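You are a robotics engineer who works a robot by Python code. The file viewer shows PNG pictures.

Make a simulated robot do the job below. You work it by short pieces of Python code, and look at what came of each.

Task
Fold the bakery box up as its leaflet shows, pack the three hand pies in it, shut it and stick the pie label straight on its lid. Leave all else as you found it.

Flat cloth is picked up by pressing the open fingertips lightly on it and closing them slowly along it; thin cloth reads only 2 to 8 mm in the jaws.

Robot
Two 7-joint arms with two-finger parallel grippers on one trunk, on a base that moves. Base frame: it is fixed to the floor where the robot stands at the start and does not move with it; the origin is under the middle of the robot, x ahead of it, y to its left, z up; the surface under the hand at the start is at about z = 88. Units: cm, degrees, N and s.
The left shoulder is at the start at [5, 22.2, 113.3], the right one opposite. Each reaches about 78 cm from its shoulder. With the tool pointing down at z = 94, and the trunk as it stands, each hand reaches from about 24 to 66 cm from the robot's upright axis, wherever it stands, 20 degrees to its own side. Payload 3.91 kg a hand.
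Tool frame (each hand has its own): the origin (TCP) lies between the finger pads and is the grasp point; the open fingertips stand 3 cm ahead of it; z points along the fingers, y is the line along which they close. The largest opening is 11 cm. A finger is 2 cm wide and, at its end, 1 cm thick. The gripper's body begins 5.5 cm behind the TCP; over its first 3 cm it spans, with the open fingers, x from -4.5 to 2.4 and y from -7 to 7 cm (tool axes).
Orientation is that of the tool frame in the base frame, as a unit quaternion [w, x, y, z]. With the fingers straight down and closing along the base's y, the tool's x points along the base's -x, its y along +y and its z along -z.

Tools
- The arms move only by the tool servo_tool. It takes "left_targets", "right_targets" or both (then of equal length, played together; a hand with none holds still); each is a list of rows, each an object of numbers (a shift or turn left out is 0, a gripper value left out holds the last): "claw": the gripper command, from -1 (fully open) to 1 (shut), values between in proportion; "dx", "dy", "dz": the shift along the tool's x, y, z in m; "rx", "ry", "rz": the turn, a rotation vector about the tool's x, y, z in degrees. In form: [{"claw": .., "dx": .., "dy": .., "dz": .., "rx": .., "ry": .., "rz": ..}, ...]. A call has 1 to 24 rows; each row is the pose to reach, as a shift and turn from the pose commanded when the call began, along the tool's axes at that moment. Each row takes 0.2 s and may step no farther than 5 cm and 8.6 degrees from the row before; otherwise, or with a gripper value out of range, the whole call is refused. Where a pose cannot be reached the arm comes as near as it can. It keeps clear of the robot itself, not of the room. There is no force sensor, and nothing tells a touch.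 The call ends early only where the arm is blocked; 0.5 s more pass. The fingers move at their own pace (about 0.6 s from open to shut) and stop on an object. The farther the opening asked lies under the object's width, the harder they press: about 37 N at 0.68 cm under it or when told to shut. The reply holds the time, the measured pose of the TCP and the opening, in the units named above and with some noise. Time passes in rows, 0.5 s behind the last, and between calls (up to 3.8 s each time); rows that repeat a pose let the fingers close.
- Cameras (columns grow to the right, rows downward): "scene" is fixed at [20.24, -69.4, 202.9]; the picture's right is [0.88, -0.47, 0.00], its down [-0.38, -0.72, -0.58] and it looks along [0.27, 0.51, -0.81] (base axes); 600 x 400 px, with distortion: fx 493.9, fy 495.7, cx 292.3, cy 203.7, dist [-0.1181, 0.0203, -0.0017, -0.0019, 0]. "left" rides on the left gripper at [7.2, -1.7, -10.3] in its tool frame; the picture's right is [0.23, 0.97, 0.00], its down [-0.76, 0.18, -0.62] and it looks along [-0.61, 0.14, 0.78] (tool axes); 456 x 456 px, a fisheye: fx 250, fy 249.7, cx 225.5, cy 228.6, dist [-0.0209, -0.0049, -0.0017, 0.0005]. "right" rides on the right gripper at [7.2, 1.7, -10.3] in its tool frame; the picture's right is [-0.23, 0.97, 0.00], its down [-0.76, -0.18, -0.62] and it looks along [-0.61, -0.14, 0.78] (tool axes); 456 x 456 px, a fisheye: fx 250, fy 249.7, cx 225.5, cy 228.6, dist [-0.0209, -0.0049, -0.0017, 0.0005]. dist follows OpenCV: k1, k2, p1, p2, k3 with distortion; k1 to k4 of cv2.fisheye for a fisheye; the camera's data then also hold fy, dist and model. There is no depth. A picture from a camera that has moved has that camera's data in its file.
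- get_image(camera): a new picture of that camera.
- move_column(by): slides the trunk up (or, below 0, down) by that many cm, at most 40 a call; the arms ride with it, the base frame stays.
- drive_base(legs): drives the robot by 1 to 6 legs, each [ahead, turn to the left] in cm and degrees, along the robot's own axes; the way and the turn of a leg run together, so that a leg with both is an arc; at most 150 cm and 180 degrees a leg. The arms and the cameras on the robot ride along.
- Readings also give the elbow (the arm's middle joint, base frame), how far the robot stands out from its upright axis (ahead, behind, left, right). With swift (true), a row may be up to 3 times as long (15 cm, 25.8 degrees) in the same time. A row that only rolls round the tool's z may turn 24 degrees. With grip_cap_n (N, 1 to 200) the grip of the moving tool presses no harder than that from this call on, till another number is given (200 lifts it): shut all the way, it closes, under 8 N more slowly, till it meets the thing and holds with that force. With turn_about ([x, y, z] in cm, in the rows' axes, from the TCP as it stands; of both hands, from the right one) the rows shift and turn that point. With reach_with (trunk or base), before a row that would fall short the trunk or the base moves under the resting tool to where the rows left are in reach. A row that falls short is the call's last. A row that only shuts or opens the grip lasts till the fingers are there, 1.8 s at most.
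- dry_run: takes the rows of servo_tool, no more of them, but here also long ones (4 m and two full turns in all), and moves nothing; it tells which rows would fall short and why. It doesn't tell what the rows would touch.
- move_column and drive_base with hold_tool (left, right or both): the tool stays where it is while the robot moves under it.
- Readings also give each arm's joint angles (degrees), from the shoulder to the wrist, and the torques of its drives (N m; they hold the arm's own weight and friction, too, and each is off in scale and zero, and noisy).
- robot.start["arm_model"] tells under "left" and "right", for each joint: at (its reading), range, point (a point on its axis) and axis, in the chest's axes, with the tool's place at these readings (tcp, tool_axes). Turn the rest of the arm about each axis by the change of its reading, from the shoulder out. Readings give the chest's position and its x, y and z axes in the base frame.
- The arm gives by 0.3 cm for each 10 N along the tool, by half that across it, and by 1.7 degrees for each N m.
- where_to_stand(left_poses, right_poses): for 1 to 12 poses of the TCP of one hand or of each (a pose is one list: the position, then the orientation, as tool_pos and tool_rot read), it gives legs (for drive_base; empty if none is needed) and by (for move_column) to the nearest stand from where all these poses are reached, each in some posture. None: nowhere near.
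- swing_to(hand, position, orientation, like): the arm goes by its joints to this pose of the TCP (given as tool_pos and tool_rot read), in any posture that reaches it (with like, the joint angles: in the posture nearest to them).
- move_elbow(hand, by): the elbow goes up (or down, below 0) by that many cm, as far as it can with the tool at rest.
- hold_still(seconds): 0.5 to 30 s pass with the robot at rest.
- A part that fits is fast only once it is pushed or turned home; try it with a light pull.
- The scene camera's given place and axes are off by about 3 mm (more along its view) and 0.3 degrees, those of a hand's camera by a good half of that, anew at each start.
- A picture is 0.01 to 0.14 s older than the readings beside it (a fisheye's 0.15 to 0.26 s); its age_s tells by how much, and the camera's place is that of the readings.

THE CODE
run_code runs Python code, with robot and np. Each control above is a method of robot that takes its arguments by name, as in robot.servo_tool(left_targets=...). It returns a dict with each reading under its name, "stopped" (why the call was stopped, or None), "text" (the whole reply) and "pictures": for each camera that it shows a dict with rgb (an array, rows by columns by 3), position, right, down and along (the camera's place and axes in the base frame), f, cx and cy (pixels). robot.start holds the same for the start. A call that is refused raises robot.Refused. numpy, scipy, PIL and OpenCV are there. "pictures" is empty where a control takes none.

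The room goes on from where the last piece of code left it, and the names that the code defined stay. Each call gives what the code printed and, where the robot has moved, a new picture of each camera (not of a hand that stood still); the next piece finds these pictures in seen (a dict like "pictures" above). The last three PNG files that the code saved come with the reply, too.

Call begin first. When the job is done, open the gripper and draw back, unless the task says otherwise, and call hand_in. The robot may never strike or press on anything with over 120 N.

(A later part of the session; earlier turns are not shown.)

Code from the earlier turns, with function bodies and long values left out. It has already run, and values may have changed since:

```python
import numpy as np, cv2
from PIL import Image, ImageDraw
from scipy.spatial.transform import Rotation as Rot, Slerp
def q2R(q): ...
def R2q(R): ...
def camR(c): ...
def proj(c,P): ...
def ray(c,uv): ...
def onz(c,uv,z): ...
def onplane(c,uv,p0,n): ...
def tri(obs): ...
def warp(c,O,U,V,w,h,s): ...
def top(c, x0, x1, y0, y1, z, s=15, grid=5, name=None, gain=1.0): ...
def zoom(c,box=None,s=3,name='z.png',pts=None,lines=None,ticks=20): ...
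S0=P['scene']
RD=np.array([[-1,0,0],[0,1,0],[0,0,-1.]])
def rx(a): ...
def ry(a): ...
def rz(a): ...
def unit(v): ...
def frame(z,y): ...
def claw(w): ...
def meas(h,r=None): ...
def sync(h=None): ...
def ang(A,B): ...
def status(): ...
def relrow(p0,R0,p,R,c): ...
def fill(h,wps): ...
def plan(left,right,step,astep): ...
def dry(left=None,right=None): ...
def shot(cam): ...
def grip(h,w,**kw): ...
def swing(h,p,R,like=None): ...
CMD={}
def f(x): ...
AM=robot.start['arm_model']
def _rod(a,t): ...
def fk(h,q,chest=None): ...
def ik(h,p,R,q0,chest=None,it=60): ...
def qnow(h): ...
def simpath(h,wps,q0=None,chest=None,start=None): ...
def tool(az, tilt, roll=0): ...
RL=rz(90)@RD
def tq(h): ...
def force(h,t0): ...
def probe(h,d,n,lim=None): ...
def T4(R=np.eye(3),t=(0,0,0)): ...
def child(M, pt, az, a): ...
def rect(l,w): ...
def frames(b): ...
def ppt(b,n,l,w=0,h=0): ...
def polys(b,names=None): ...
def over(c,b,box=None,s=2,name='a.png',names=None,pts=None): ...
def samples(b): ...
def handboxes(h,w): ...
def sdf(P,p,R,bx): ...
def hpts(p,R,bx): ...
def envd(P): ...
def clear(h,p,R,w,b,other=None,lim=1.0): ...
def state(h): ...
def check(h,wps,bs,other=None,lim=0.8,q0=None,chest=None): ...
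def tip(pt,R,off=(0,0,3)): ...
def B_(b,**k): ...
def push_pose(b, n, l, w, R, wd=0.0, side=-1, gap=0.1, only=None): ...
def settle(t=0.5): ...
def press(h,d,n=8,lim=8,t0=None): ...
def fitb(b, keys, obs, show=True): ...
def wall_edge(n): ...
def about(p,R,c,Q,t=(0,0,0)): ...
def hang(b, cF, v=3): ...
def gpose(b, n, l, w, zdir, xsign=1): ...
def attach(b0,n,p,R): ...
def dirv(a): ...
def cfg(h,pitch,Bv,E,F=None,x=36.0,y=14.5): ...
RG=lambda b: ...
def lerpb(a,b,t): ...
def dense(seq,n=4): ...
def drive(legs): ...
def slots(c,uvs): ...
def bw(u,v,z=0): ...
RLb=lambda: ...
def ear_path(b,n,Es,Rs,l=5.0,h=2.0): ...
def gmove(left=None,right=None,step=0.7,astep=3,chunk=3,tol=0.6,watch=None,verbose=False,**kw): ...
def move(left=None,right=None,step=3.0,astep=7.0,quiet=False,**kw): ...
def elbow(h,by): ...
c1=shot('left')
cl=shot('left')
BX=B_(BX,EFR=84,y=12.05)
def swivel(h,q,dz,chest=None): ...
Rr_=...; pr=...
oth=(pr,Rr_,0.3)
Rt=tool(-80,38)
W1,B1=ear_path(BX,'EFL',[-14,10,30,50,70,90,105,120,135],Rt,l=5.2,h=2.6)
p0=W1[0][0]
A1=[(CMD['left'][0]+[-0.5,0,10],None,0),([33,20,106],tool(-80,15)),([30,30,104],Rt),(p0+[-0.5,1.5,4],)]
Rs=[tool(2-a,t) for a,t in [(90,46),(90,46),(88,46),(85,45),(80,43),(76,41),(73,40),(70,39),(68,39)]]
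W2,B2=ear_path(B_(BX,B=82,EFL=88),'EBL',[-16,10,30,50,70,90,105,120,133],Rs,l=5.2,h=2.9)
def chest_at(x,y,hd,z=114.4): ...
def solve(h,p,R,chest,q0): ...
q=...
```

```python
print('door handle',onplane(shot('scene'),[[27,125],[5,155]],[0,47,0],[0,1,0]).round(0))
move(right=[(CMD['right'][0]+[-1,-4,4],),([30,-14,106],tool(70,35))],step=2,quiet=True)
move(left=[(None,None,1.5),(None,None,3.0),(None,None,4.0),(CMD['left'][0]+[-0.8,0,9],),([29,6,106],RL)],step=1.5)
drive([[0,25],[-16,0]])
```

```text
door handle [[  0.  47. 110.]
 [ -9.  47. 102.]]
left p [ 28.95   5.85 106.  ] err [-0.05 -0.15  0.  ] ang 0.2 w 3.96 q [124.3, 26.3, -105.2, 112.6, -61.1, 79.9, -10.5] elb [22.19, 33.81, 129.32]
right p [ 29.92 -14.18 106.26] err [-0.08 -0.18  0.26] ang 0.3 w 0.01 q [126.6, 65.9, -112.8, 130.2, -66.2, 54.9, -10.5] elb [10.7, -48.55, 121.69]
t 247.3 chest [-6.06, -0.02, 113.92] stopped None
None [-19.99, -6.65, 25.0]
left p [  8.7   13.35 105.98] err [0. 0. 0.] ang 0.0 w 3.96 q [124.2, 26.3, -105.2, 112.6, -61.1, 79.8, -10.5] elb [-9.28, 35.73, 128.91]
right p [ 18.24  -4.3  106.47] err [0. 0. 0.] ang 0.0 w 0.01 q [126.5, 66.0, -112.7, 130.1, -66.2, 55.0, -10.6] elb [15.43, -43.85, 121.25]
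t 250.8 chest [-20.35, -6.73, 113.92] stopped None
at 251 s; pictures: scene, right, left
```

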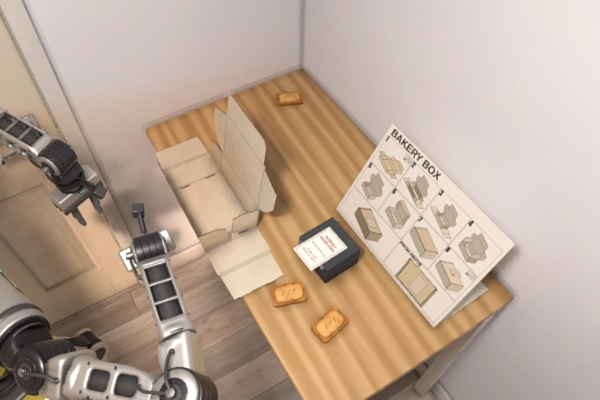

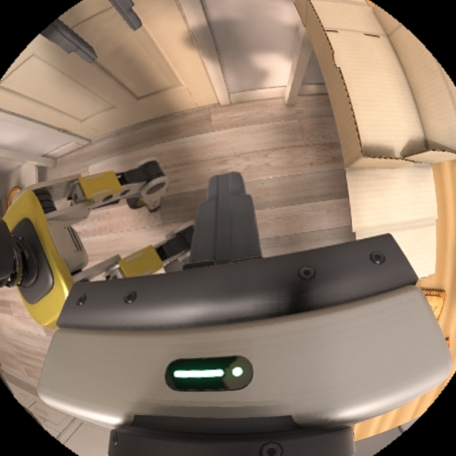

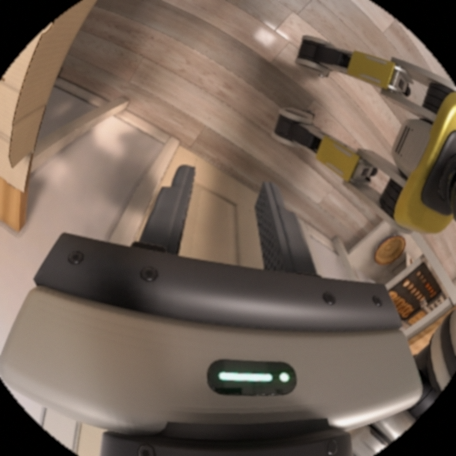

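```python
drive([[0,-38],[17.3,0],[0,20]])
cr=shot('right'); cl=shot('left')
over(cl,BX,(0,0,456,280),2,'a.png')
```

```text
None [-3.57, -10.75, 6.7]
left p [ 30.26  -0.79 106.03] err [0. 0. 0.] ang 0.0 w 3.96 q [124.2, 26.3, -105.1, 112.6, -61.1, 79.9, -10.5] elb [20.38, 26.09, 129.21]
right p [ 33.55 -20.37 106.27] err [0. 0. 0.] ang 0.0 w 0.01 q [126.4, 66.0, -112.6, 130.1, -66.2, 55.0, -10.6] elb [18.42, -56.87, 121.54]
t 256.0 chest [-3.65, -10.58, 113.98] stopped None
at 256 s; pictures: scene, right, left, a.png
```

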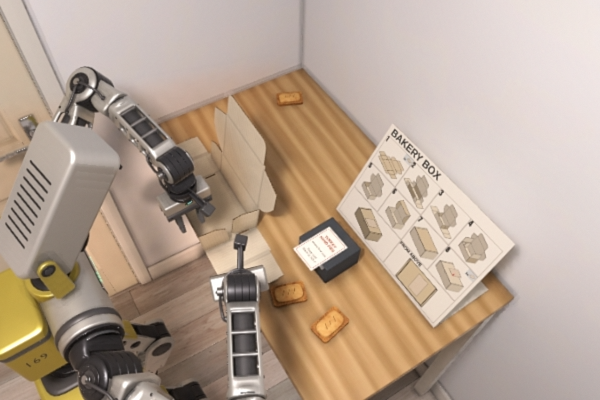

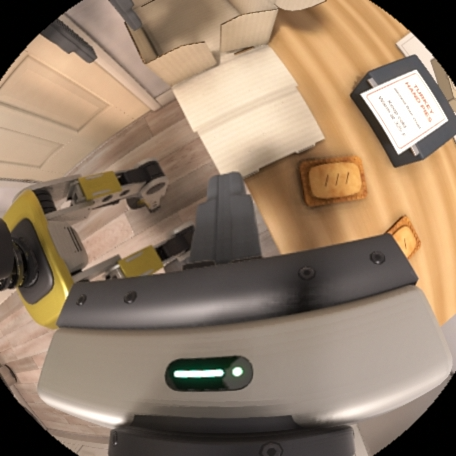

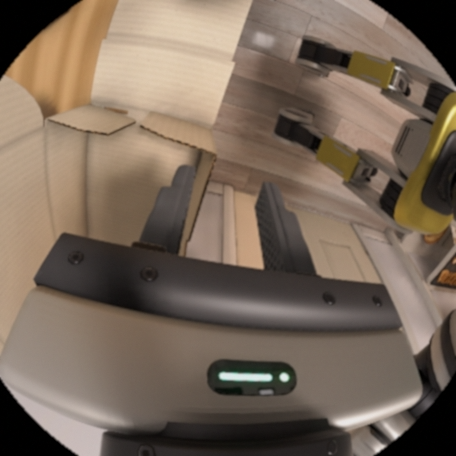

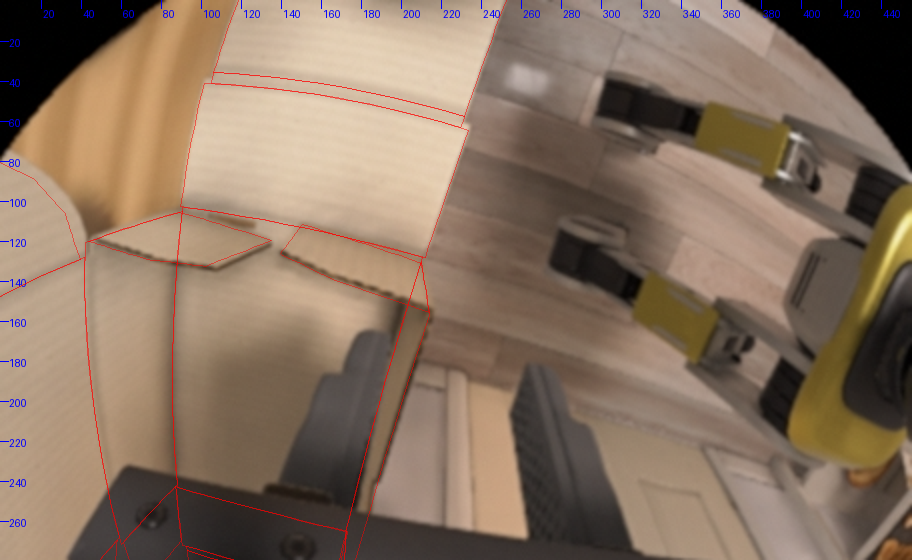

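```python
def gp(b,n,l,w,zdir,camdir):
    a=gpose(b,n,l,w,zdir,1); c=gpose(b,n,l,w,zdir,-1)
    return a if a[1][:,0]@np.array(camdir)>0 else c
pr,Rr_=gp(BX,'F',2.8,3.0,dirv(180+15),(0,1,0))
print(pr,Rr_.round(2))
oth=(pr,Rr_,0.3)
Rt=tool(-85,32)
W1,B1=ear_path(BX,'EFL',[-14,10,30,50,70,90,105,120,135],Rt,l=5.2,h=2.6)
p0=W1[0][0]
A1=[([33,16,106],tool(-80,15),0),([31,28,103],Rt),(p0+[-0.0,1.0,4],)]
q=check('left',A1+W1,[BX]*4+B1[1:],lim=1.0,other=oth)
AR=[([32,-8,106],Rr_,4.0),(pr-9*Rr_[:,2],),(pr,)]
q=check('right',AR,BX,other=W1[0])
```

```text
[30.94120906  7.98982177 93.86656446] [[-0.06  0.99  0.09]
 [ 0.96  0.03  0.26]
 [ 0.26  0.1  -0.96]]
0 [ 33.  16. 106.]  [ 122   61 -108  112  -63   82  -38] el [ 10  39 122] {'f+:other_cam': -1.0, 'f-:other_cam': -0.4, 'body:other_cam': 1.3}
1 [ 31.  28. 103.]  [ 115   81 -109   99  -54   86  -73] el [  2  42 116] {}
2 [28.  30.5 97.1]  [ 111   88 -113  101  -58   82  -81] el [ -2  42 114] {'f-:EFL': 0.9}
3 [28.  29.5 93.1]  [ 107   87 -116  103  -59   74  -83] el [ -1  42 114] {'f-:EFL': 0.6}
4 [30.  30.1 93.1]  [ 106   83 -117   97  -57   74  -85] el [  1  42 115] {'f-:EFL': -0.1}
5 [31.7 30.1 93.1]  [ 105   79 -117   94  -55   74  -86] el [  3  42 115] {'f-:EFL': 0.2}
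6 [33.5 29.4 93.1]  [ 105   75 -117   91  -54   72  -86] el [  4  41 115] {'f+:EFL': 0.8, 'f-:EFL': 0.3}
7 [34.9 27.9 93.1]  [ 104   72 -117   91  -53   71  -84] el [  6  41 116] {'f+:EFL': 0.5, 'f-:EFL': 0.2}
8 [35.7 26.  93.1]  [ 104   70 -117   92  -53   69  -82] el [  7  41 116] {'f+:EFL': 0.2, 'f-:EFL': 0.2}
9 [35.9 24.8 93.1]  [ 104   69 -117   93  -53   67  -80] el [  8  40 116] {'f+:EFL': 0.2, 'f-:EFL': 0.4}
10 [35.8 23.6 93.1]  [ 104   69 -117   95  -54   66  -78] el [  8  40 116] {'f+:EFL': 0.3, 'f-:EFL': 0.7}
11 [35.3 22.3 93.1]  [ 104   69 -117   98  -55   64  -75] el [  8  40 116] {'f+:EFL': 0.2, 'f-:EFL': 0.9}
0 [ 32.  -8. 106.]  [ 127   27 -108  117  -65   61   -3] el [ 27 -41 130] {}
1 [ 30.1   5.6 102.5]  [ 122    0 -107   98  -67   57    6] el [ 29 -27 129] {}
2 [30.9  8.  93.9]  [ 113   -8 -115   93  -75   48    9] el [ 30 -23 125] {}
at 256 s; pictures: none, as the robot has not moved
```

```python
move(left=[A1[0]],quiet=True)
move(right=[([30,-10,106],tool(100,72),4.0)])
cr=shot('right')
a=zoom(cr,(0,0,220,220),3,None); b=zoom(S0,(0,80,110,190),6,None)
im=Image.new('RGB',(1320,660)); im.paste(a,(0,0)); im.paste(b,(660,0)); im.save('a.png')
```

```text
left p [ 33.24  16.24 105.97] err [ 0.24  0.24 -0.03] ang 0.5 w 0.0 q [120.1, 61.1, -107.2, 111.1, -63.8, 82.3, -38.9] elb [9.88, 38.46, 121.73]
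right p [ 30.05 -10.27 106.04] err [ 0.05 -0.27  0.04] ang 0.4 w 4.01 q [89.3, 60.8, -94.4, 127.4, -33.8, 29.2, -64.7] elb [22.95, -54.87, 113.83]
t 259.7 chest [-3.75, -10.54, 114.25] stopped None
at 260 s; pictures: scene, right, left, a.png
```

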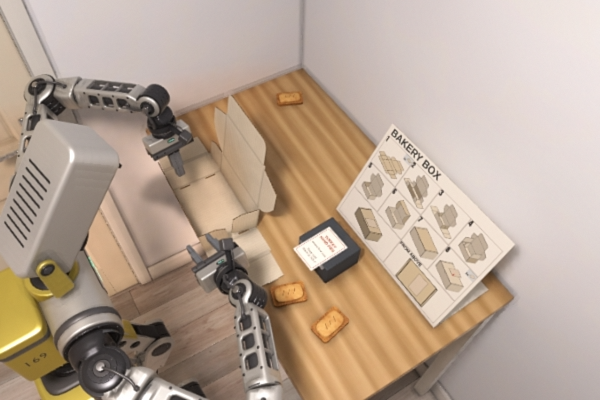

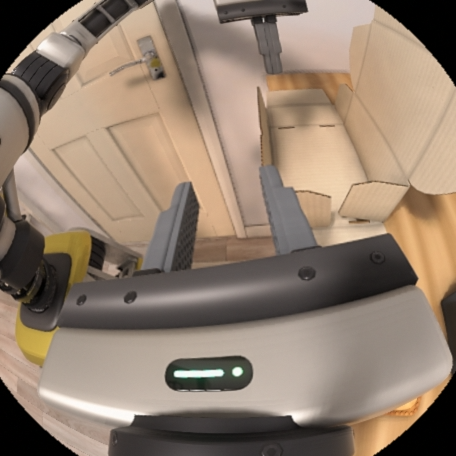

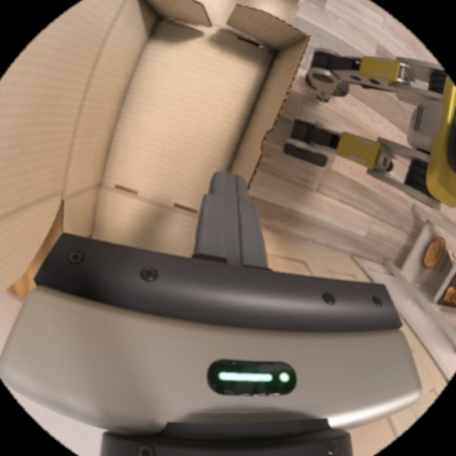

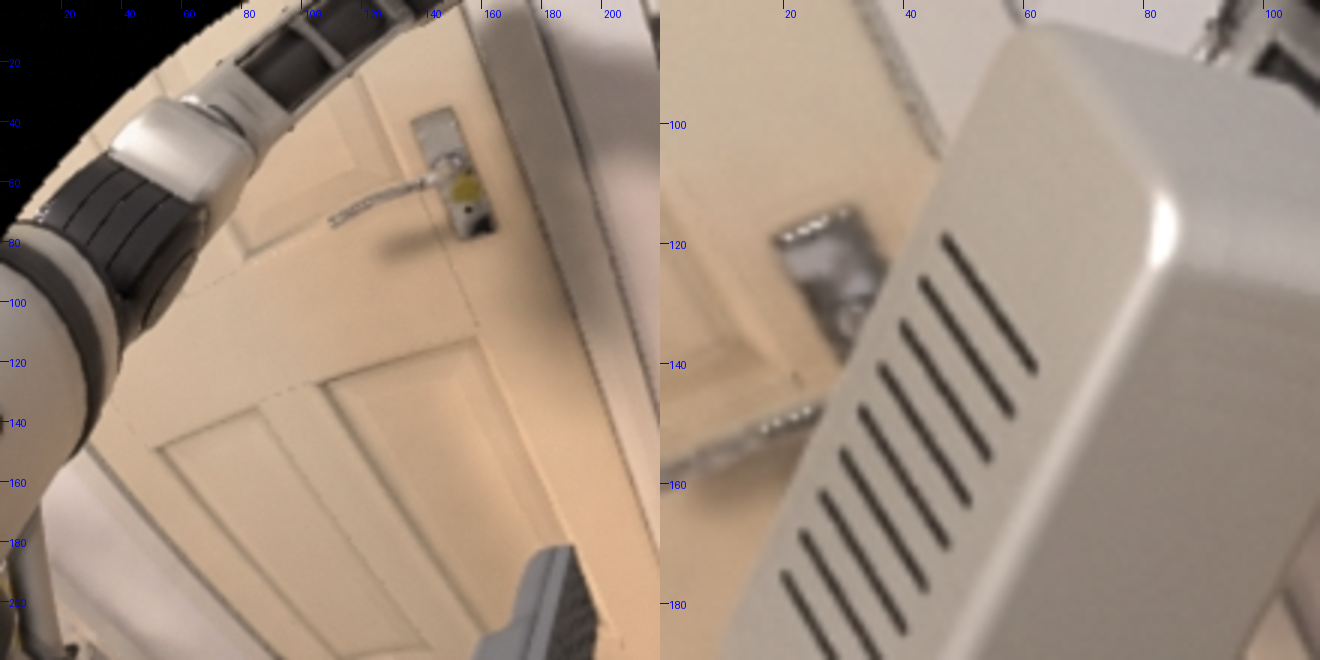

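```python
print(tri([(cr,(137.3,39.5)),(S0,(18,119))]),tri([(cr,(149.5,35.3)),(S0,(31,113.3))]))
print(onplane(cr,[[110,73.5],[142,58.5]],[0,47,0],[0,1,0]).round(1))
```

```text
(array([ -1.89759808,  53.1346727 , 107.83012596]), [0.898036130939165, 0.9297741431378078]) (array([  1.89641175,  53.67858313, 107.7058643 ]), [0.7893024986816353, 0.8019376558291246])
[[-11.   47.  101.8]
 [  0.5  47.  102.6]]
at 260 s; pictures: none, as the robot has not moved
```

```python
EMAX=43.5
move(left=A1[1:],step=2)
move(right=AR[:2],step=2,quiet=True); move(right=AR[2:],step=1.2,quiet=True)
grip('right',0,grip_cap_n=25)
move(left=[W1[0]],step=1.5,quiet=True)
ok=gmove(left=W1[1:])
c1=shot('right'); over(c1,B1[-1],(60,0,400,240),2,'a.png')
gmove(left=W1[4:-1][::-1],step=1.2,chunk=6)
cr=shot('right'); over(cr,B_(BX,EFL=88),(60,0,400,240),2,'b.png')
```

```text
left p [27.98 30.56 97.04] err [-0.01  0.1  -0.03] ang 0.4 w 0.0 q [105.4, 87.6, -108.0, 100.9, -58.1, 81.9, -81.5] elb [-1.89, 41.99, 114.47]
right p [ 30.06 -10.29 106.05] err [ 0.06 -0.29  0.05] ang 0.4 w 4.01 q [89.4, 60.8, -94.4, 127.4, -33.9, 29.2, -64.6] elb [22.91, -55.24, 113.9]
t 262.4 chest [-3.74, -10.55, 114.24] stopped None
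right width 0.28
done, worst lag 0.44
done, worst lag 0.18
at 280 s; pictures: scene, right, left, a.png, b.png
```

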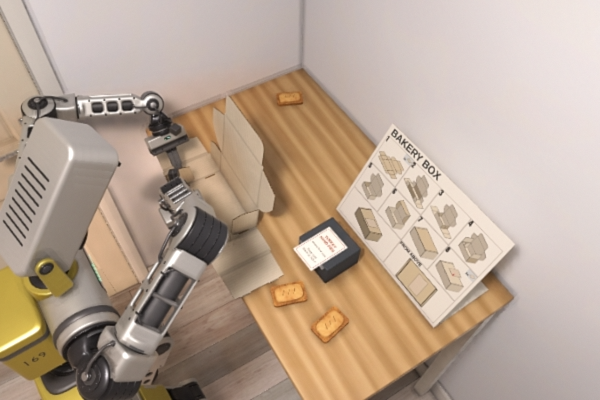

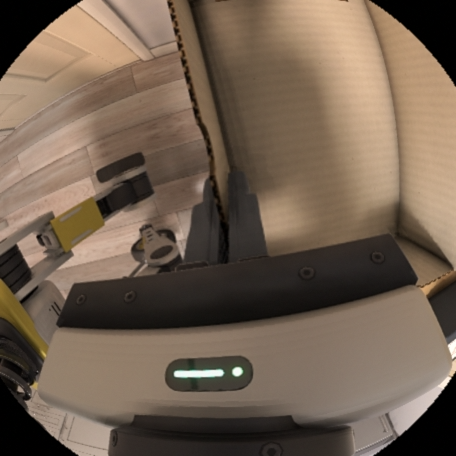

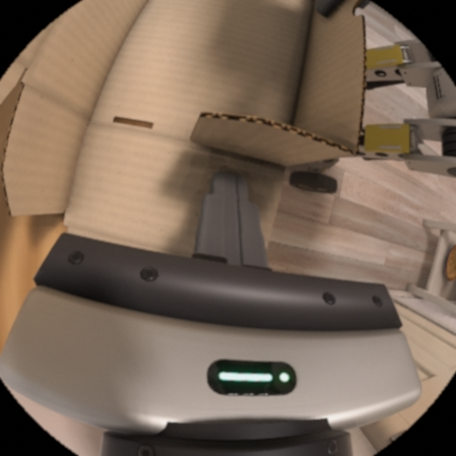

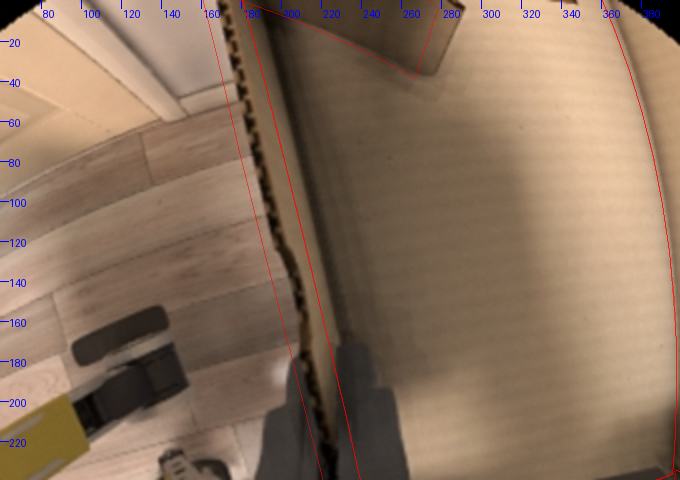

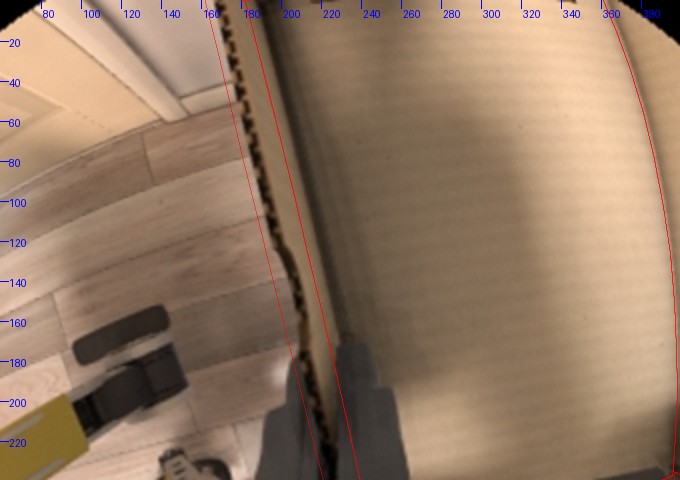

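```python
BX=B_(BX,EFL=89,x=39.15)
RH=rz(BX['yaw'])@RD
hp=bw(3.5,-2.2); hp[2]=91.0
AR=[(None,None,1.5),(None,None,3.0),(CMD['right'][0]-8*CMD['right'][1][:,2],),([36,8,103],rz(-45)@RD,6.0),([hp[0]-1,hp[1],103],RH,9.5),([hp[0],hp[1],97],),(hp+[0,0,0.8],)]
Rs=[tool(2-a,t) for a,t in [(90,46),(90,46),(88,46),(85,45),(80,43),(76,41),(73,40),(70,39),(68,39)]]
W2,B2=ear_path(B_(BX,B=80),'EBL',[-22,10,30,50,70,90,105,120,133],Rs,l=5.2,h=2.9)
p0=W2[0][0]
AL=[(CMD['left'][0]+[1,2,3],),([39,32,99],Rs[0]),([45,34.3,98.5],),(p0+[0.0,3.3,4.5],),(p0+[0,1.2,1.5],)]
q=check('left',AL+W2,[BX]*6+B2[1:],lim=1.0,other=(hp,RH,9.5))
q=check('right',AR,BX,other=(AL[1][0],Rs[0],0))
```

```text
0 [35.9 29.9 96.1]  [  98   72 -105   85  -55   78  -85] el [  6  41 116] {}
1 [39. 32. 99.]  [  94   64 -102   62  -39   90  -99] el [ 11  39 115] {}
2 [45.  34.3 98.5]  [  89   42 -102   21  -37  104 -112] el [ 20  33 114] {'wrist:wall': -0.0}
3 [49.6 33.7 97.6] IKERR 2.4 [  89   39 -104   21  -34   98 -111] el [ 23  29 113] {'wrist:wall': 0.8}
4 [49.6 31.6 94.6] IKERR 1.7 [  86   37 -107   21  -30   95 -112] el [ 24  28 111] {'f+:EBL': 1.0}
5 [49.6 30.4 93.1] IKERR 1.4 [  85   34 -109   19  -27   95 -113] el [ 24  27 110] {'f+:EBL': 0.5, 'cam:DL': -0.2}
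6 [47.  31.3 93.1]  [  83   33 -110   11  -27  101 -117] el [ 23  29 111] {'f+:EBL': -0.2, 'cam:DL': 0.7}
7 [45.2 31.1 93.1]  [  88   46 -111   38  -29   89 -110] el [ 18  35 113] {'f+:EBL': 0.2, 'cam:DL': 0.7}
8 [43.4 30.2 93.1]  [  91   54 -112   54  -31   80 -103] el [ 15  37 114] {'f+:EBL': 0.3, 'f-:EBL': 0.9}
9 [42.  28.6 93.2]  [  95   61 -114   69  -35   70  -94] el [ 12  39 115] {'f+:EBL': 0.3, 'f-:EBL': 0.7}
10 [41.1 26.6 93.2]  [  98   64 -116   79  -39   62  -85] el [ 10  40 116] {'f+:EBL': 0.2, 'f-:EBL': 0.4}
11 [41.1 25.  93.2]  [ 100   65 -118   84  -42   57  -79] el [ 10  40 116] {'f+:EBL': 0.2, 'f-:EBL': 0.1}
12 [41.3 23.6 93.3]  [ 102   65 -119   88  -45   53  -72] el [ 10  40 117] {'f+:EBL': 0.3, 'f-:EBL': 0.1}
13 [41.7 22.6 93.3]  [ 102   64 -120   90  -46   51  -68] el [ 10  40 117] {'f+:EBL': 0.4, 'f-:EBL': 0.2}
0 [30.9  8.  93.9]  [ 120  -13 -124   93  -64   39    4] el [ 28 -21 128] {'f+:F': 0.6}
1 [30.9  8.  93.9]  [ 120  -13 -124   93  -64   39    4] el [ 28 -21 128] {}
2 [ 30.2   5.9 101.6]  [ 128   -5 -116   98  -58   47    1] el [ 27 -25 132] {}
3 [ 36.   8. 103.]  [ 115  -15 -110   64  -56   79  -57] el [ 28 -20 126] {}
4 [ 41.7  10.  103. ] IKERR 0.1 [ 100  -23  -90   36  -82   95 -116] el [ 28 -16 119] {}
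5 [42.7 10.  97. ] IKERR 0.2 [  92  -23  -90   36  -89   90 -117] el [ 29 -16 116] {}
6 [42.7 10.  91.8] IKERR 0.3 [  85  -23  -90   35  -94   87 -117] el [ 29 -16 112] {'f+:floor': 0.6, 'f+:table': 0.7, 'f-:floor': 0.6, 'f-:table': 0.7}
at 280 s; pictures: none, as the robot has not moved
```

```python
move(right=AR[:3],left=[(None,),(None,),(CMD['left'][0]+[-2,1.5,7],)],step=1.5,quiet=True)
drive([[4,0]])
Rs=[tool(2-a,t) for a,t in [(90,45),(90,45),(88,45),(85,45),(80,43),(76,41),(73,40),(70,39),(68,39)]]
W2,B2=ear_path(B_(BX,B=80),'EBL',[-22,10,30,50,70,90,105,120,133],Rs,l=5.2,h=2.9)
p0=W2[0][0]
AL=[([40,31.5,99.8],Rs[0]),([45,32.4,99.5],),([p0[0]+0.8,32.6,99.3],),(p0+[0.3,1.0,1.5],)]
q=check('left',AL+W2,[BX]*5+B2[1:],lim=1.3,other=(hp,RH,9.5))
q=check('right',AR[3:],BX,other=(AL[0][0],Rs[0],0))
```

```text
None [-0.04, -10.35, 7.1]
left p [ 36.96  29.84 100.  ] err [0. 0. 0.] ang 0.0 w 0.0 q [101.7, 77.9, -101.3, 92.9, -56.1, 83.4, -78.7] elb [7.43, 42.4, 115.69]
right p [ 34.22   6.25 101.49] err [0. 0. 0.] ang 0.0 w 2.97 q [128.1, -4.3, -116.0, 98.6, -58.8, 46.4, 2.0] elb [30.97, -24.64, 132.28]
t 284.1 chest [0.25, -10.07, 114.71] stopped None
0 [40.  31.5 99.8]  [  96   71 -101   74  -42   88  -94] el [ 11  41 116] {}
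1 [45.  32.4 99.5]  [  94   59 -101   56  -40   92  -99] el [ 17  39 115] {}
2 [50.4 32.6 99.3]  [  90   41 -101   26  -38  101 -108] el [ 24  33 115] {}
3 [49.9 31.4 94.6]  [  86   44 -100   33  -37   94 -108] el [ 23  34 113] {'f+:EBL': 1.1, 'cam:DL': 1.1}
4 [49.6 30.4 93.1]  [  85   45 -100   38  -37   90 -107] el [ 22  35 112] {'f+:EBL': 0.5, 'cam:DL': -0.4}
5 [47.  31.3 93.1]  [  85   53 -101   49  -38   87 -106] el [ 19  37 113] {'f+:EBL': -0.2, 'f-:EBL': 1.1, 'cam:DL': 0.4}
6 [45.2 31.1 93.1]  [  86   59 -101   58  -39   83 -102] el [ 17  39 113] {'f+:EBL': 0.2, 'f-:EBL': 1.1, 'cam:DL': 0.4}
7 [43.4 30.2 93.1]  [  87   65 -102   69  -40   77  -97] el [ 14  40 113] {'f+:EBL': 0.3, 'f-:EBL': 0.9}
8 [42.  28.6 93.2]  [  89   70 -103   81  -43   69  -88] el [ 11  41 114] {'f+:EBL': 0.3, 'f-:EBL': 0.7}
9 [41.1 26.6 93.2]  [  91   73 -104   90  -48   63  -79] el [ 10  42 114] {'f+:EBL': 0.2, 'f-:EBL': 0.4}
10 [41.1 25.  93.2]  [  92   74 -105   95  -52   58  -72] el [  9  42 115] {'f+:EBL': 0.2, 'f-:EBL': 0.1}
11 [41.3 23.6 93.3]  [  93   74 -106   99  -55   55  -65] el [ 10  42 115] {'f+:EBL': 0.3, 'f-:EBL': 0.1}
12 [41.7 22.6 93.3]  [  93   73 -106  100  -57   52  -61] el [ 10  42 115] {'f+:EBL': 0.4, 'f-:EBL': 0.2, 'body:EFL': 1.2}
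0 [ 36.   8. 103.]  [ 118  -13 -108   74  -56   76  -50] el [ 32 -20 128] {}
1 [ 41.7  10.  103. ]  [ 110  -18 -104   53  -63   85 -107] el [ 33 -17 123] {}
2 [42.7 10.  97. ]  [ 103  -19 -109   53  -66   80 -108] el [ 33 -17 120] {}
3 [42.7 10.  91.8]  [  97  -20 -113   52  -68   75 -108] el [ 33 -17 117] {'f+:floor': 0.6, 'f+:table': 0.7, 'f-:floor': 0.6, 'f-:table': 0.7}
at 284 s; pictures: scene, right, left
```

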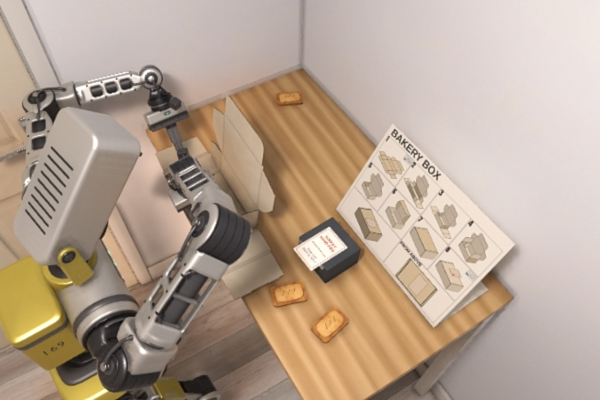

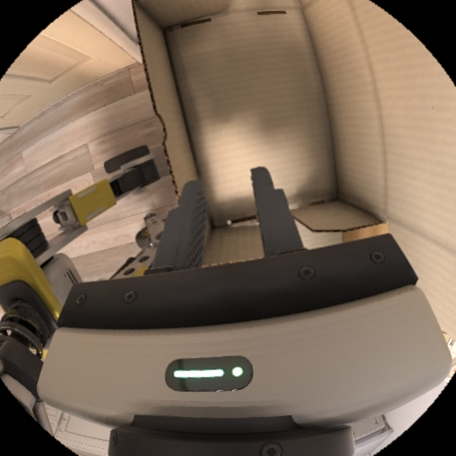

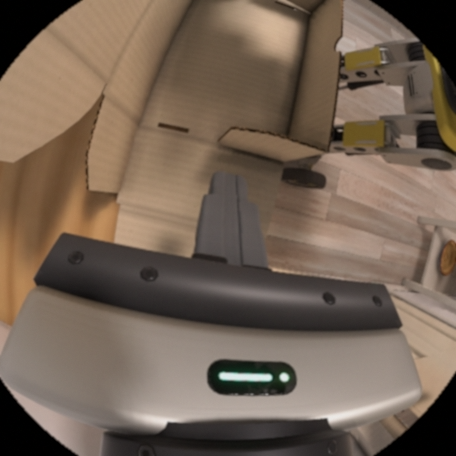

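```python
for i in range(3): Rs[i]=tool(2-[90,90,88][i],47)
W2,B2=ear_path(B_(BX,B=80),'EBL',[-22,10,30,50,70,90,105,120,133],Rs,l=5.2,h=2.9)
W2[0]=(W2[0][0]+[0,1.0,0],)+W2[0][1:]
move(right=AR[3:],step=2,quiet=True)
press('right',[0,0,-0.3],6,lim=16)
AL=[([40,31.5,99.8],Rs[0]),([45,32.4,99.5],),([50.4,32.6,99.3],),(W2[0][0]+[0.3,0.3,1.8],)]
move(left=AL,step=1.5)
cl=shot('left'); over(cl,BX,(60,0,400,260),2,'a.png')
```

```text
press right [42.72  9.97 90.6 ] [42.6   9.98 91.2 ] [-0.8 -4.7 17.7]
left p [49.82 31.71 94.99] err [-0.11 -0.03  0.11] ang 0.2 w 0.0 q [84.1, 42.2, -96.4, 28.3, -38.6, 97.4, -109.4] elb [23.67, 33.71, 111.84]
right p [42.6   9.99 91.2 ] err [-0.12  0.02  0.6 ] ang 0.2 w 9.46 q [96.8, -20.1, -112.8, 51.7, -68.8, 74.8, -107.5] elb [33.52, -16.41, 117.14]
t 294.6 chest [0.16, -10.09, 114.6] stopped None
at 295 s; pictures: scene, right, left, a.png
```

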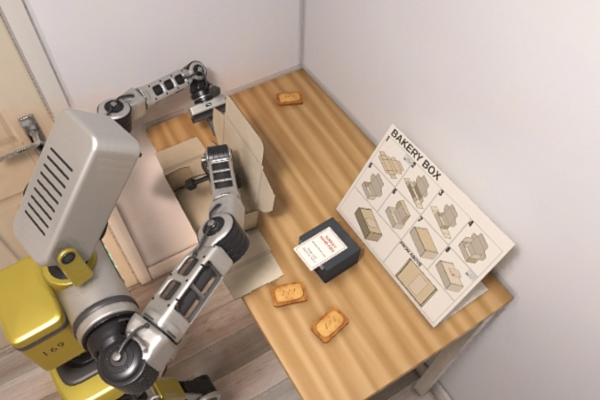

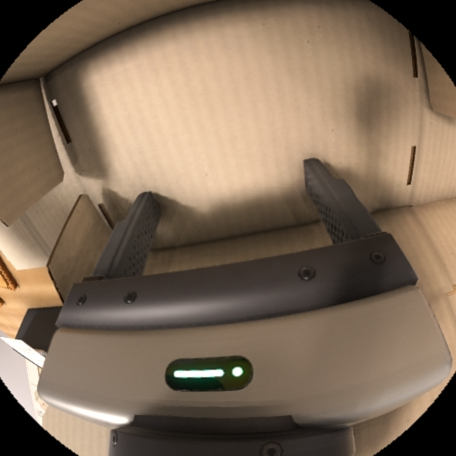

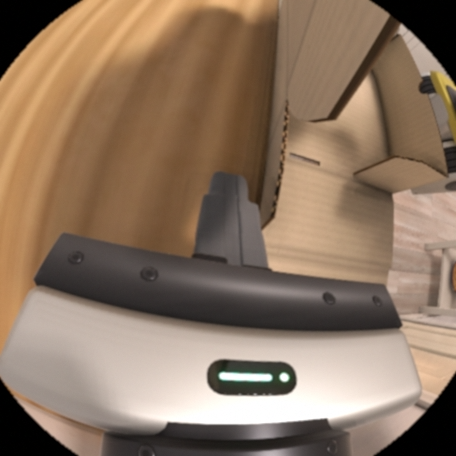

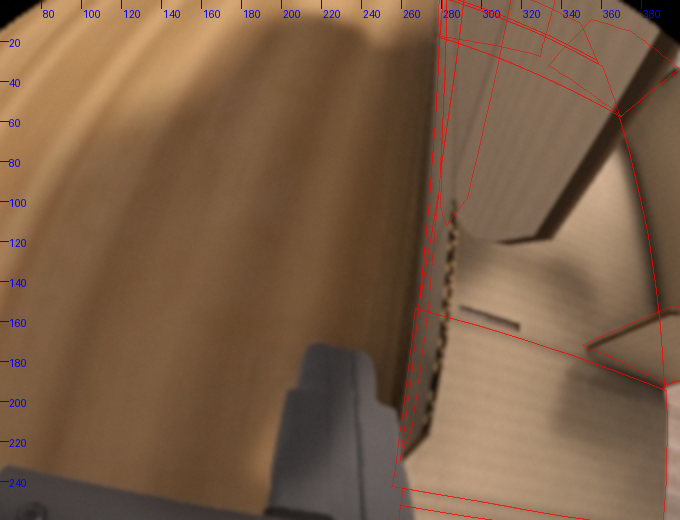

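```python
ok=gmove(left=W2[:4],chunk=2,tol=0.5)
cl=shot('left'); over(cl,B2[3],(60,0,400,260),2,'a.png')
```

```text
done, worst lag 0.27
at 300 s; pictures: scene, left, a.png
```

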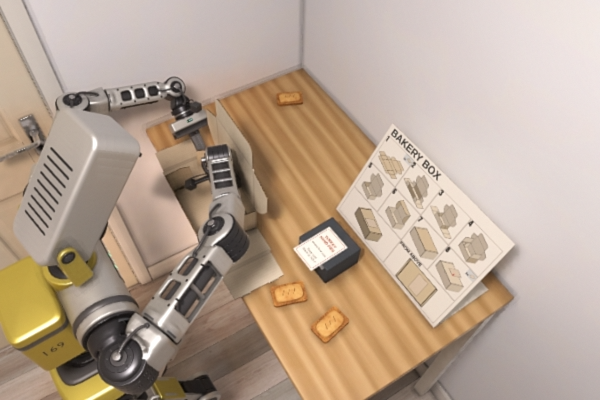

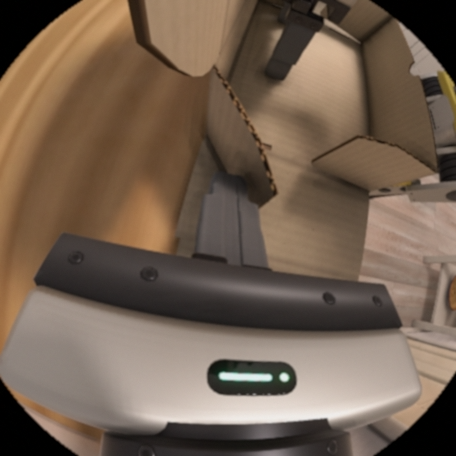

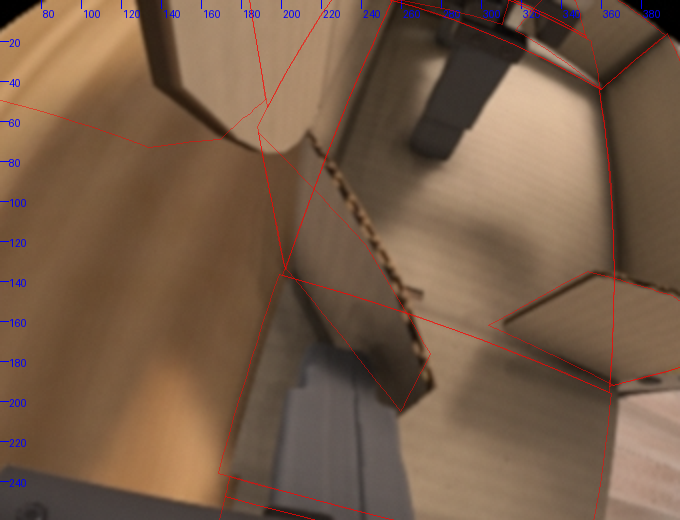

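```python
ok=gmove(left=W2[4:],chunk=2,tol=0.5)
c1=shot('left'); over(c1,B2[-1],(60,0,400,260),2,'a.png')
if ok: gmove(left=W2[4:-1][::-1],step=1.2,chunk=6)
cl=shot('left'); over(cl,B_(BX,B=80,EBL=88),(60,0,400,260),2,'b.png')
```

```text
done, worst lag 0.20
done, worst lag 0.32
at 310 s; pictures: scene, left, a.png, b.png
```

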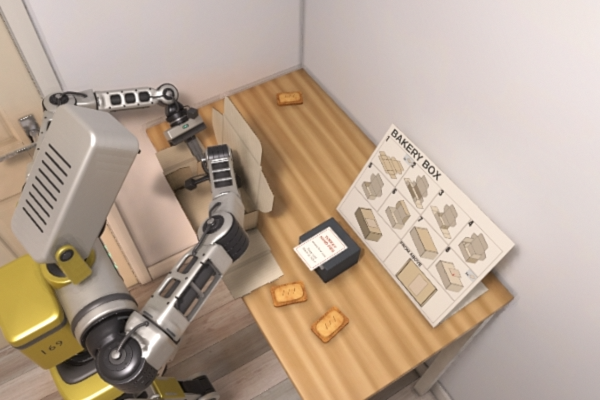

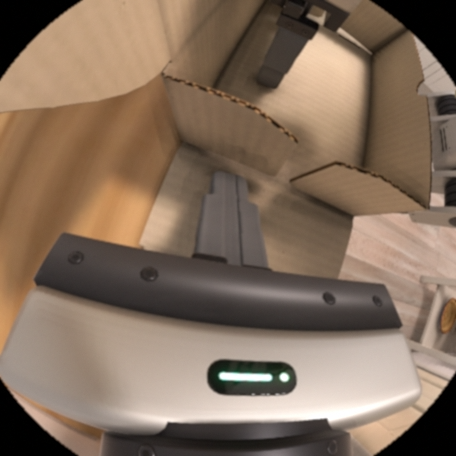

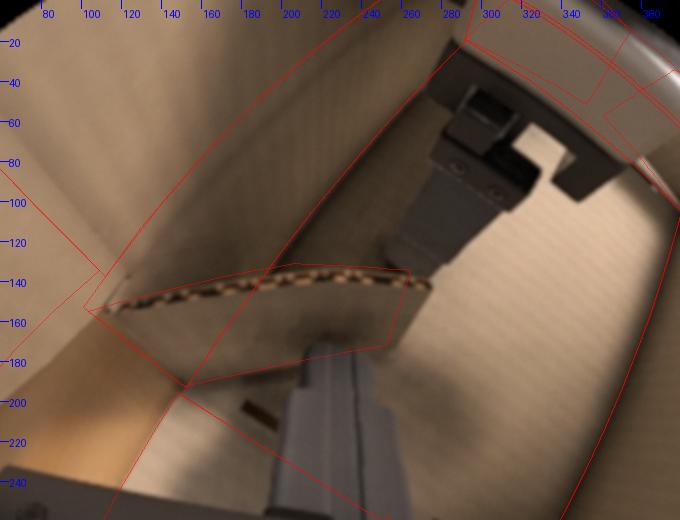

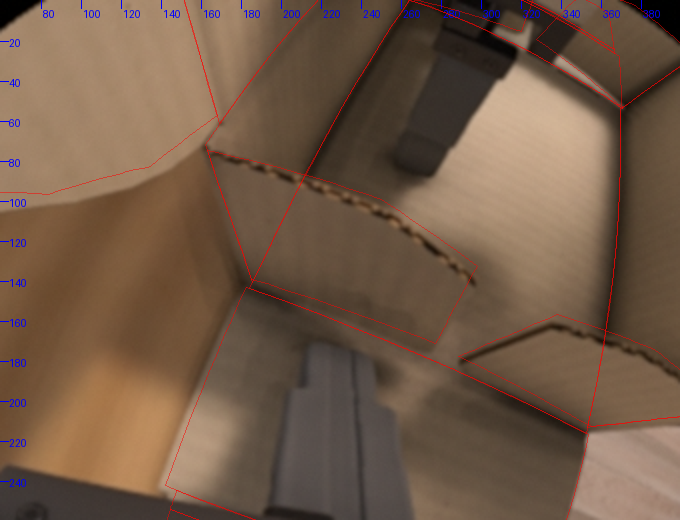

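```python
BX=B_(BX,B=79,EBL=85,EFL=87,y=12.15)
move(left=[(CMD['left'][0]+[-1,1.5,4],),([39,29,104],tool(-80,30))],step=2,quiet=True)
move(right=[(CMD['right'][0]+[0,0,2],),(CMD['right'][0]+[-3,0,6],),([39,8,103],None,4),([36,-8,105],rz(-45)@RD),([32,-16,100],tool(85,45),0)],step=2.5)
RH=rz(BX['yaw'])@RD
hp=bw(0.3,4.5); hp[2]=91.0
AL=[([38,22,105],rz(120)@RD),([38,18,104],rz(60)@RD),([hp[0],hp[1],103],RH,6.0),(hp+[0,0,0.8],)]
q=check('left',AL,BX)
cr=shot('right'); im=top(cr,26,52,-26,4,88.1,s=24,grid=2,name='a.png')
```

```text
left p [ 38.96  29.12 103.93] err [-0.04  0.12 -0.07] ang 0.3 w 0.0 q [98.2, 75.0, -91.6, 92.0, -59.7, 85.3, -69.3] elb [8.86, 41.77, 117.46]
right p [ 31.91 -15.92 100.04] err [-0.09  0.08  0.04] ang 0.1 w 0.0 q [115.8, 65.7, -124.4, 141.1, -83.3, 30.8, -11.3] elb [23.78, -56.12, 121.12]
t 316.9 chest [0.28, -10.18, 115.85] stopped None
0 [ 38.  22. 105.]  [107  61 -96 108 -79  96 -19] el [ 15  39 120] {}
1 [ 38.  18. 104.]  [104  56 -94 111 -80  95 -72] el [ 17  38 120] {}
2 [ 39.3  16.7 103. ]  [ 101   53  -92  109  -82   94 -129] el [ 19  37 119] {}
3 [39.3 16.7 91.8]  [  89   53  -99  109  -94   81 -128] el [ 19  37 115] {'f+:floor': 0.6, 'f+:table': 0.7, 'f-:floor': 0.6, 'f-:table': 0.7}
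at 317 s; pictures: scene, right, left, a.png
```

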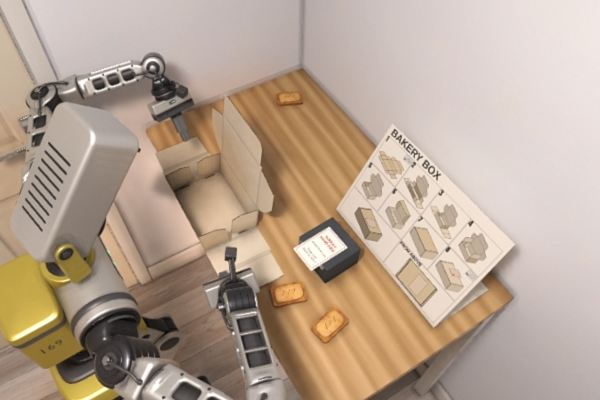

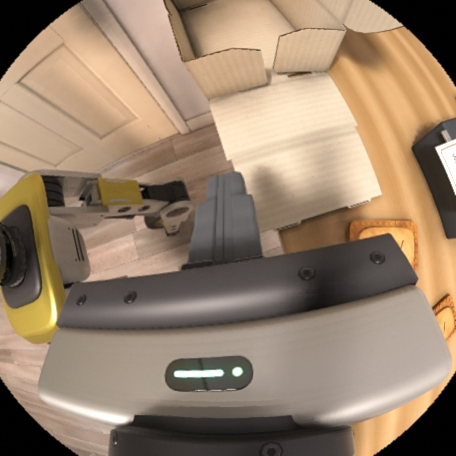

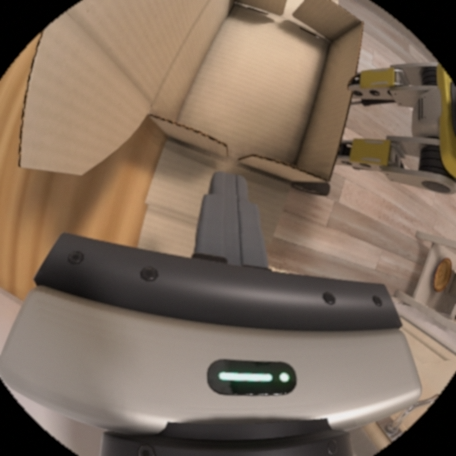

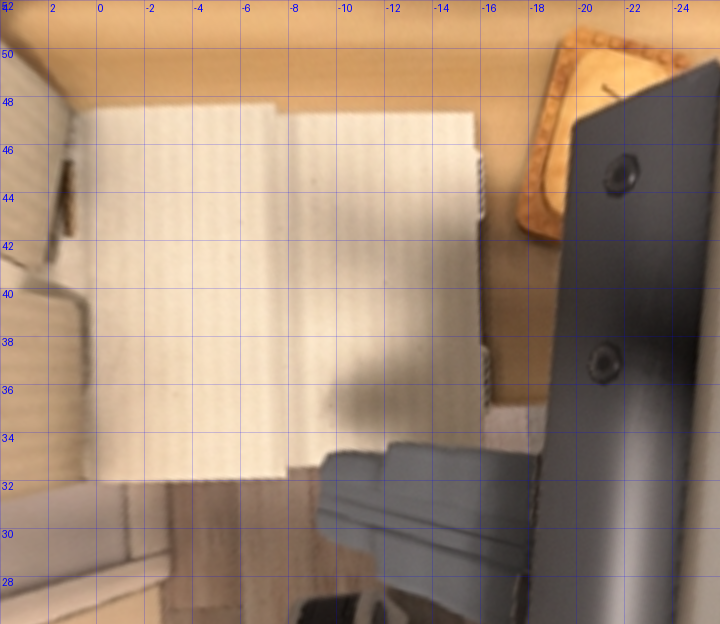

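```python
BX=B_(BX,x=39.35,y=12.25)
hp=bw(0.3,4.5); hp[2]=91.0
move(left=AL[:2]+[([hp[0],hp[1],103],RH,6.0),(hp+[0,0,0.8],)],step=2.5,quiet=True)
press('left',[0,0,-0.3],6,lim=16)
RS=lambda t: rz(BX['yaw'])@rx(t)@RD
R0=RS(42)
ue=lambda x,y,z: tip([x,y,z],R0,(0,1,3))
W=[([31,-18,99],rz(-40)@rx(0)@RD@np.eye(3),0.0),(ue(33.4,-18,94),R0,0.0),(ue(33.4,-17.5,86.5),),(ue(33.4,-14.6,86.4),),(ue(33.4,-14.3,89.5),)]
W[0]=([33,-19,100],Rot.from_matrix([CMD['right'][1],R0]).mean().as_matrix(),0.0)
Bs=[BX]*4+[B_(BX,SR=10)]
for a,u in [(20,-5.5),(35,-3),(50,-1),(65,0),(78,0),(88,0)]:
    b=B_(BX,SR=a); W.append((push_pose(b,'IR',4.9,u,R0),)); Bs.append(b)
print(ppt(BX,'IR',4.9,-5.5))
q=check('right',W,Bs)
```

```text
press left [39.49 16.76 90.3 ] [39.45 16.94 91.37] [-3.9  4.1 19.1]
[ 34.73456274 -13.17656561  88.2       ]
0 [ 33. -19. 100.]  [ 112   73 -119  137  -69   40  -76] el [ 21 -58 119] {}
1 [ 33.5 -20.7  95.6]  [ 103   73 -119  133  -72   40 -130] el [ 21 -58 117] {}
2 [ 33.5 -20.2  88.1]  [  93   67 -124  128  -79   28 -133] el [ 24 -57 115] {'f+:table': 0.1, 'f-:table': 0.1, 'body:table': 0.3}
3 [ 33.5 -17.3  88. ]  [  93   60 -125  128  -86   25 -122] el [ 27 -55 115] {'f+:IR': 0.1, 'f+:table': -0.0, 'f-:table': -0.0, 'body:table': 0.2}
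4 [ 33.5 -17.   91.1]  [  98   62 -123  130  -83   28 -120] el [ 26 -55 117] {'f+:IR': -0.1, 'f+:table': 0.8, 'f-:table': 0.1}
5 [ 34.8 -14.7  94.1]  [ 101   57 -120  129  -80   31 -116] el [ 28 -54 118] {'f+:IR': -0.4, 'f-:IR': -0.2}
6 [ 37.2 -13.3  97.3]  [ 104   54 -115  125  -72   35 -118] el [ 29 -52 119] {'f+:IR': -0.4, 'f-:IR': 0.4}
7 [ 39.2 -11.  100.1]  [ 106   49 -111  120  -67   38 -118] el [ 30 -50 120] {'f+:IR': 0.1}
8 [ 40.1  -8.2 102.2]  [ 107   43 -109  116  -65   39 -115] el [ 32 -48 122] {'f+:IR': 0.2}
9 [ 40.   -5.2 103.4]  [ 109   38 -108  113  -65   38 -111] el [ 33 -45 123] {'f+:IR': 0.1}
10 [ 39.9  -2.8 103.9]  [ 109   33 -108  111  -65   37 -108] el [ 34 -43 124] {'f+:IR': 0.1}
at 327 s; pictures: scene, left
```

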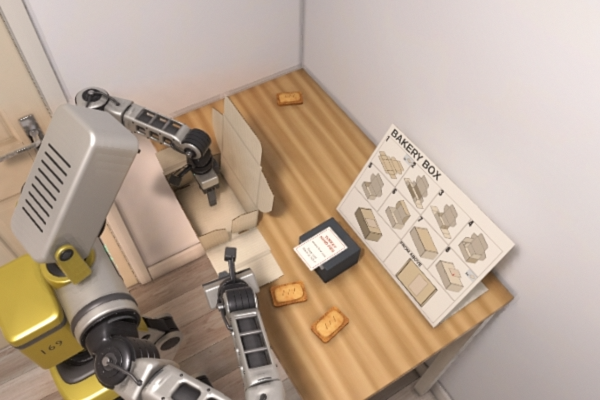

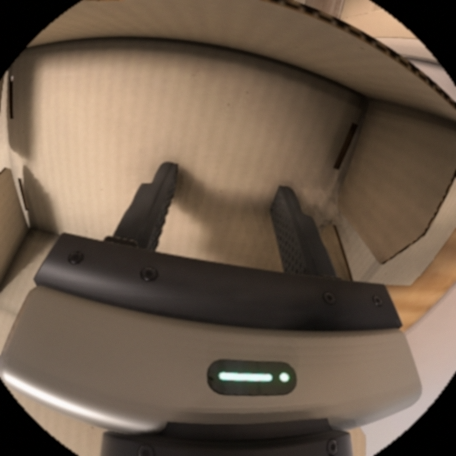

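```python
W[1]=(ue(33.3,-18,94),R0,0.0); W[2]=(ue(33.3,-17.5,86.9),); W[3]=(ue(33.3,-14.6,86.9),); W[4]=(ue(33.3,-14.3,89.8),)
move(right=W[:2],step=2,quiet=True)
ok=gmove(right=W[2:6],step=0.9,chunk=3,tol=0.5)
cr=shot('right'); over(cr,Bs[5],(60,0,456,260),2,'a.png')
```

```text
GUARD right row 12 of 21 cmd [ 33.4  -17.35  88.46] lag [ 0.18 -0.52  0.03]
at 335 s; pictures: scene, right, a.png
```

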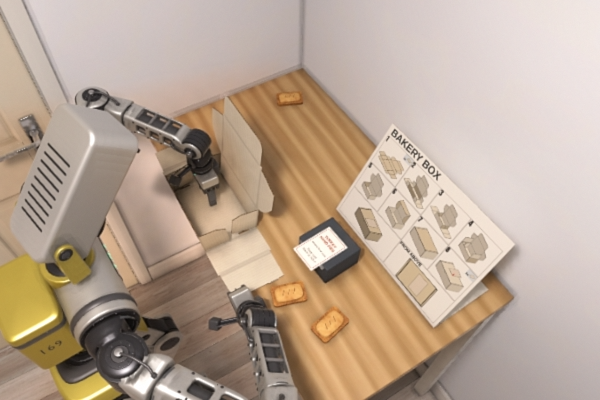

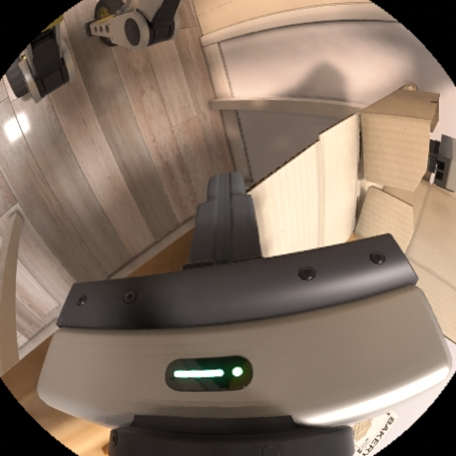

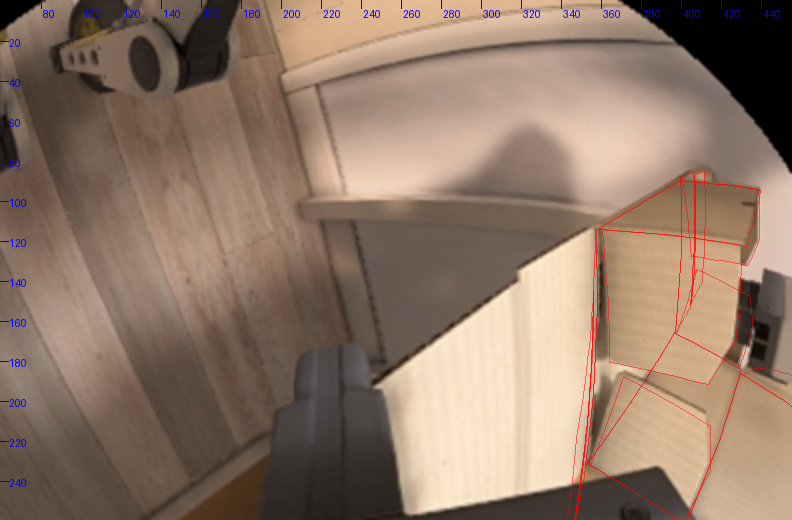

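```python
print(tq('right'),meas('right')[0]-CMD['right'][0])
move(right=[(CMD['right'][0]+[0,-0.5,0.5],)],quiet=True); print(tq('right'),meas('right')[0]-CMD['right'][0])
ok=gmove(right=[(CMD['right'][0]+[0,0.2,2.4],)],step=0.6,chunk=2,tol=0.5,verbose=True)
cr=shot('right'); over(cr,B_(BX,SR=10),(60,0,456,260),2,'a.png')
```

```text
[ 8.84 -2.2   6.83  4.35  0.49 -2.13  0.03] [ 0.04400766 -0.52113891 -0.04030387]
[ 8.4  -0.18  5.65  2.57  0.38 -0.88 -0.02] [ 0.08400766 -0.12113891  0.09969613]
0 right [ 33.4 -17.8  89.9] [-0.14 -0.05 -0.04] [ 7.9 -0.4  5.4  2.7  0.3 -0.6  0. ]
2 right [ 33.4 -17.7  90.9] [-0.01 -0.02  0.1 ] [ 7.4 -0.3  4.7  1.8  0.3 -0.7  0. ]
4 right [ 33.4 -17.6  91.4] [-0.08  0.1  -0.11] [ 8.1  0.   4.9  2.2  0.2 -0.6  0. ]
done, worst lag 0.17
at 338 s; pictures: scene, right, a.png
```

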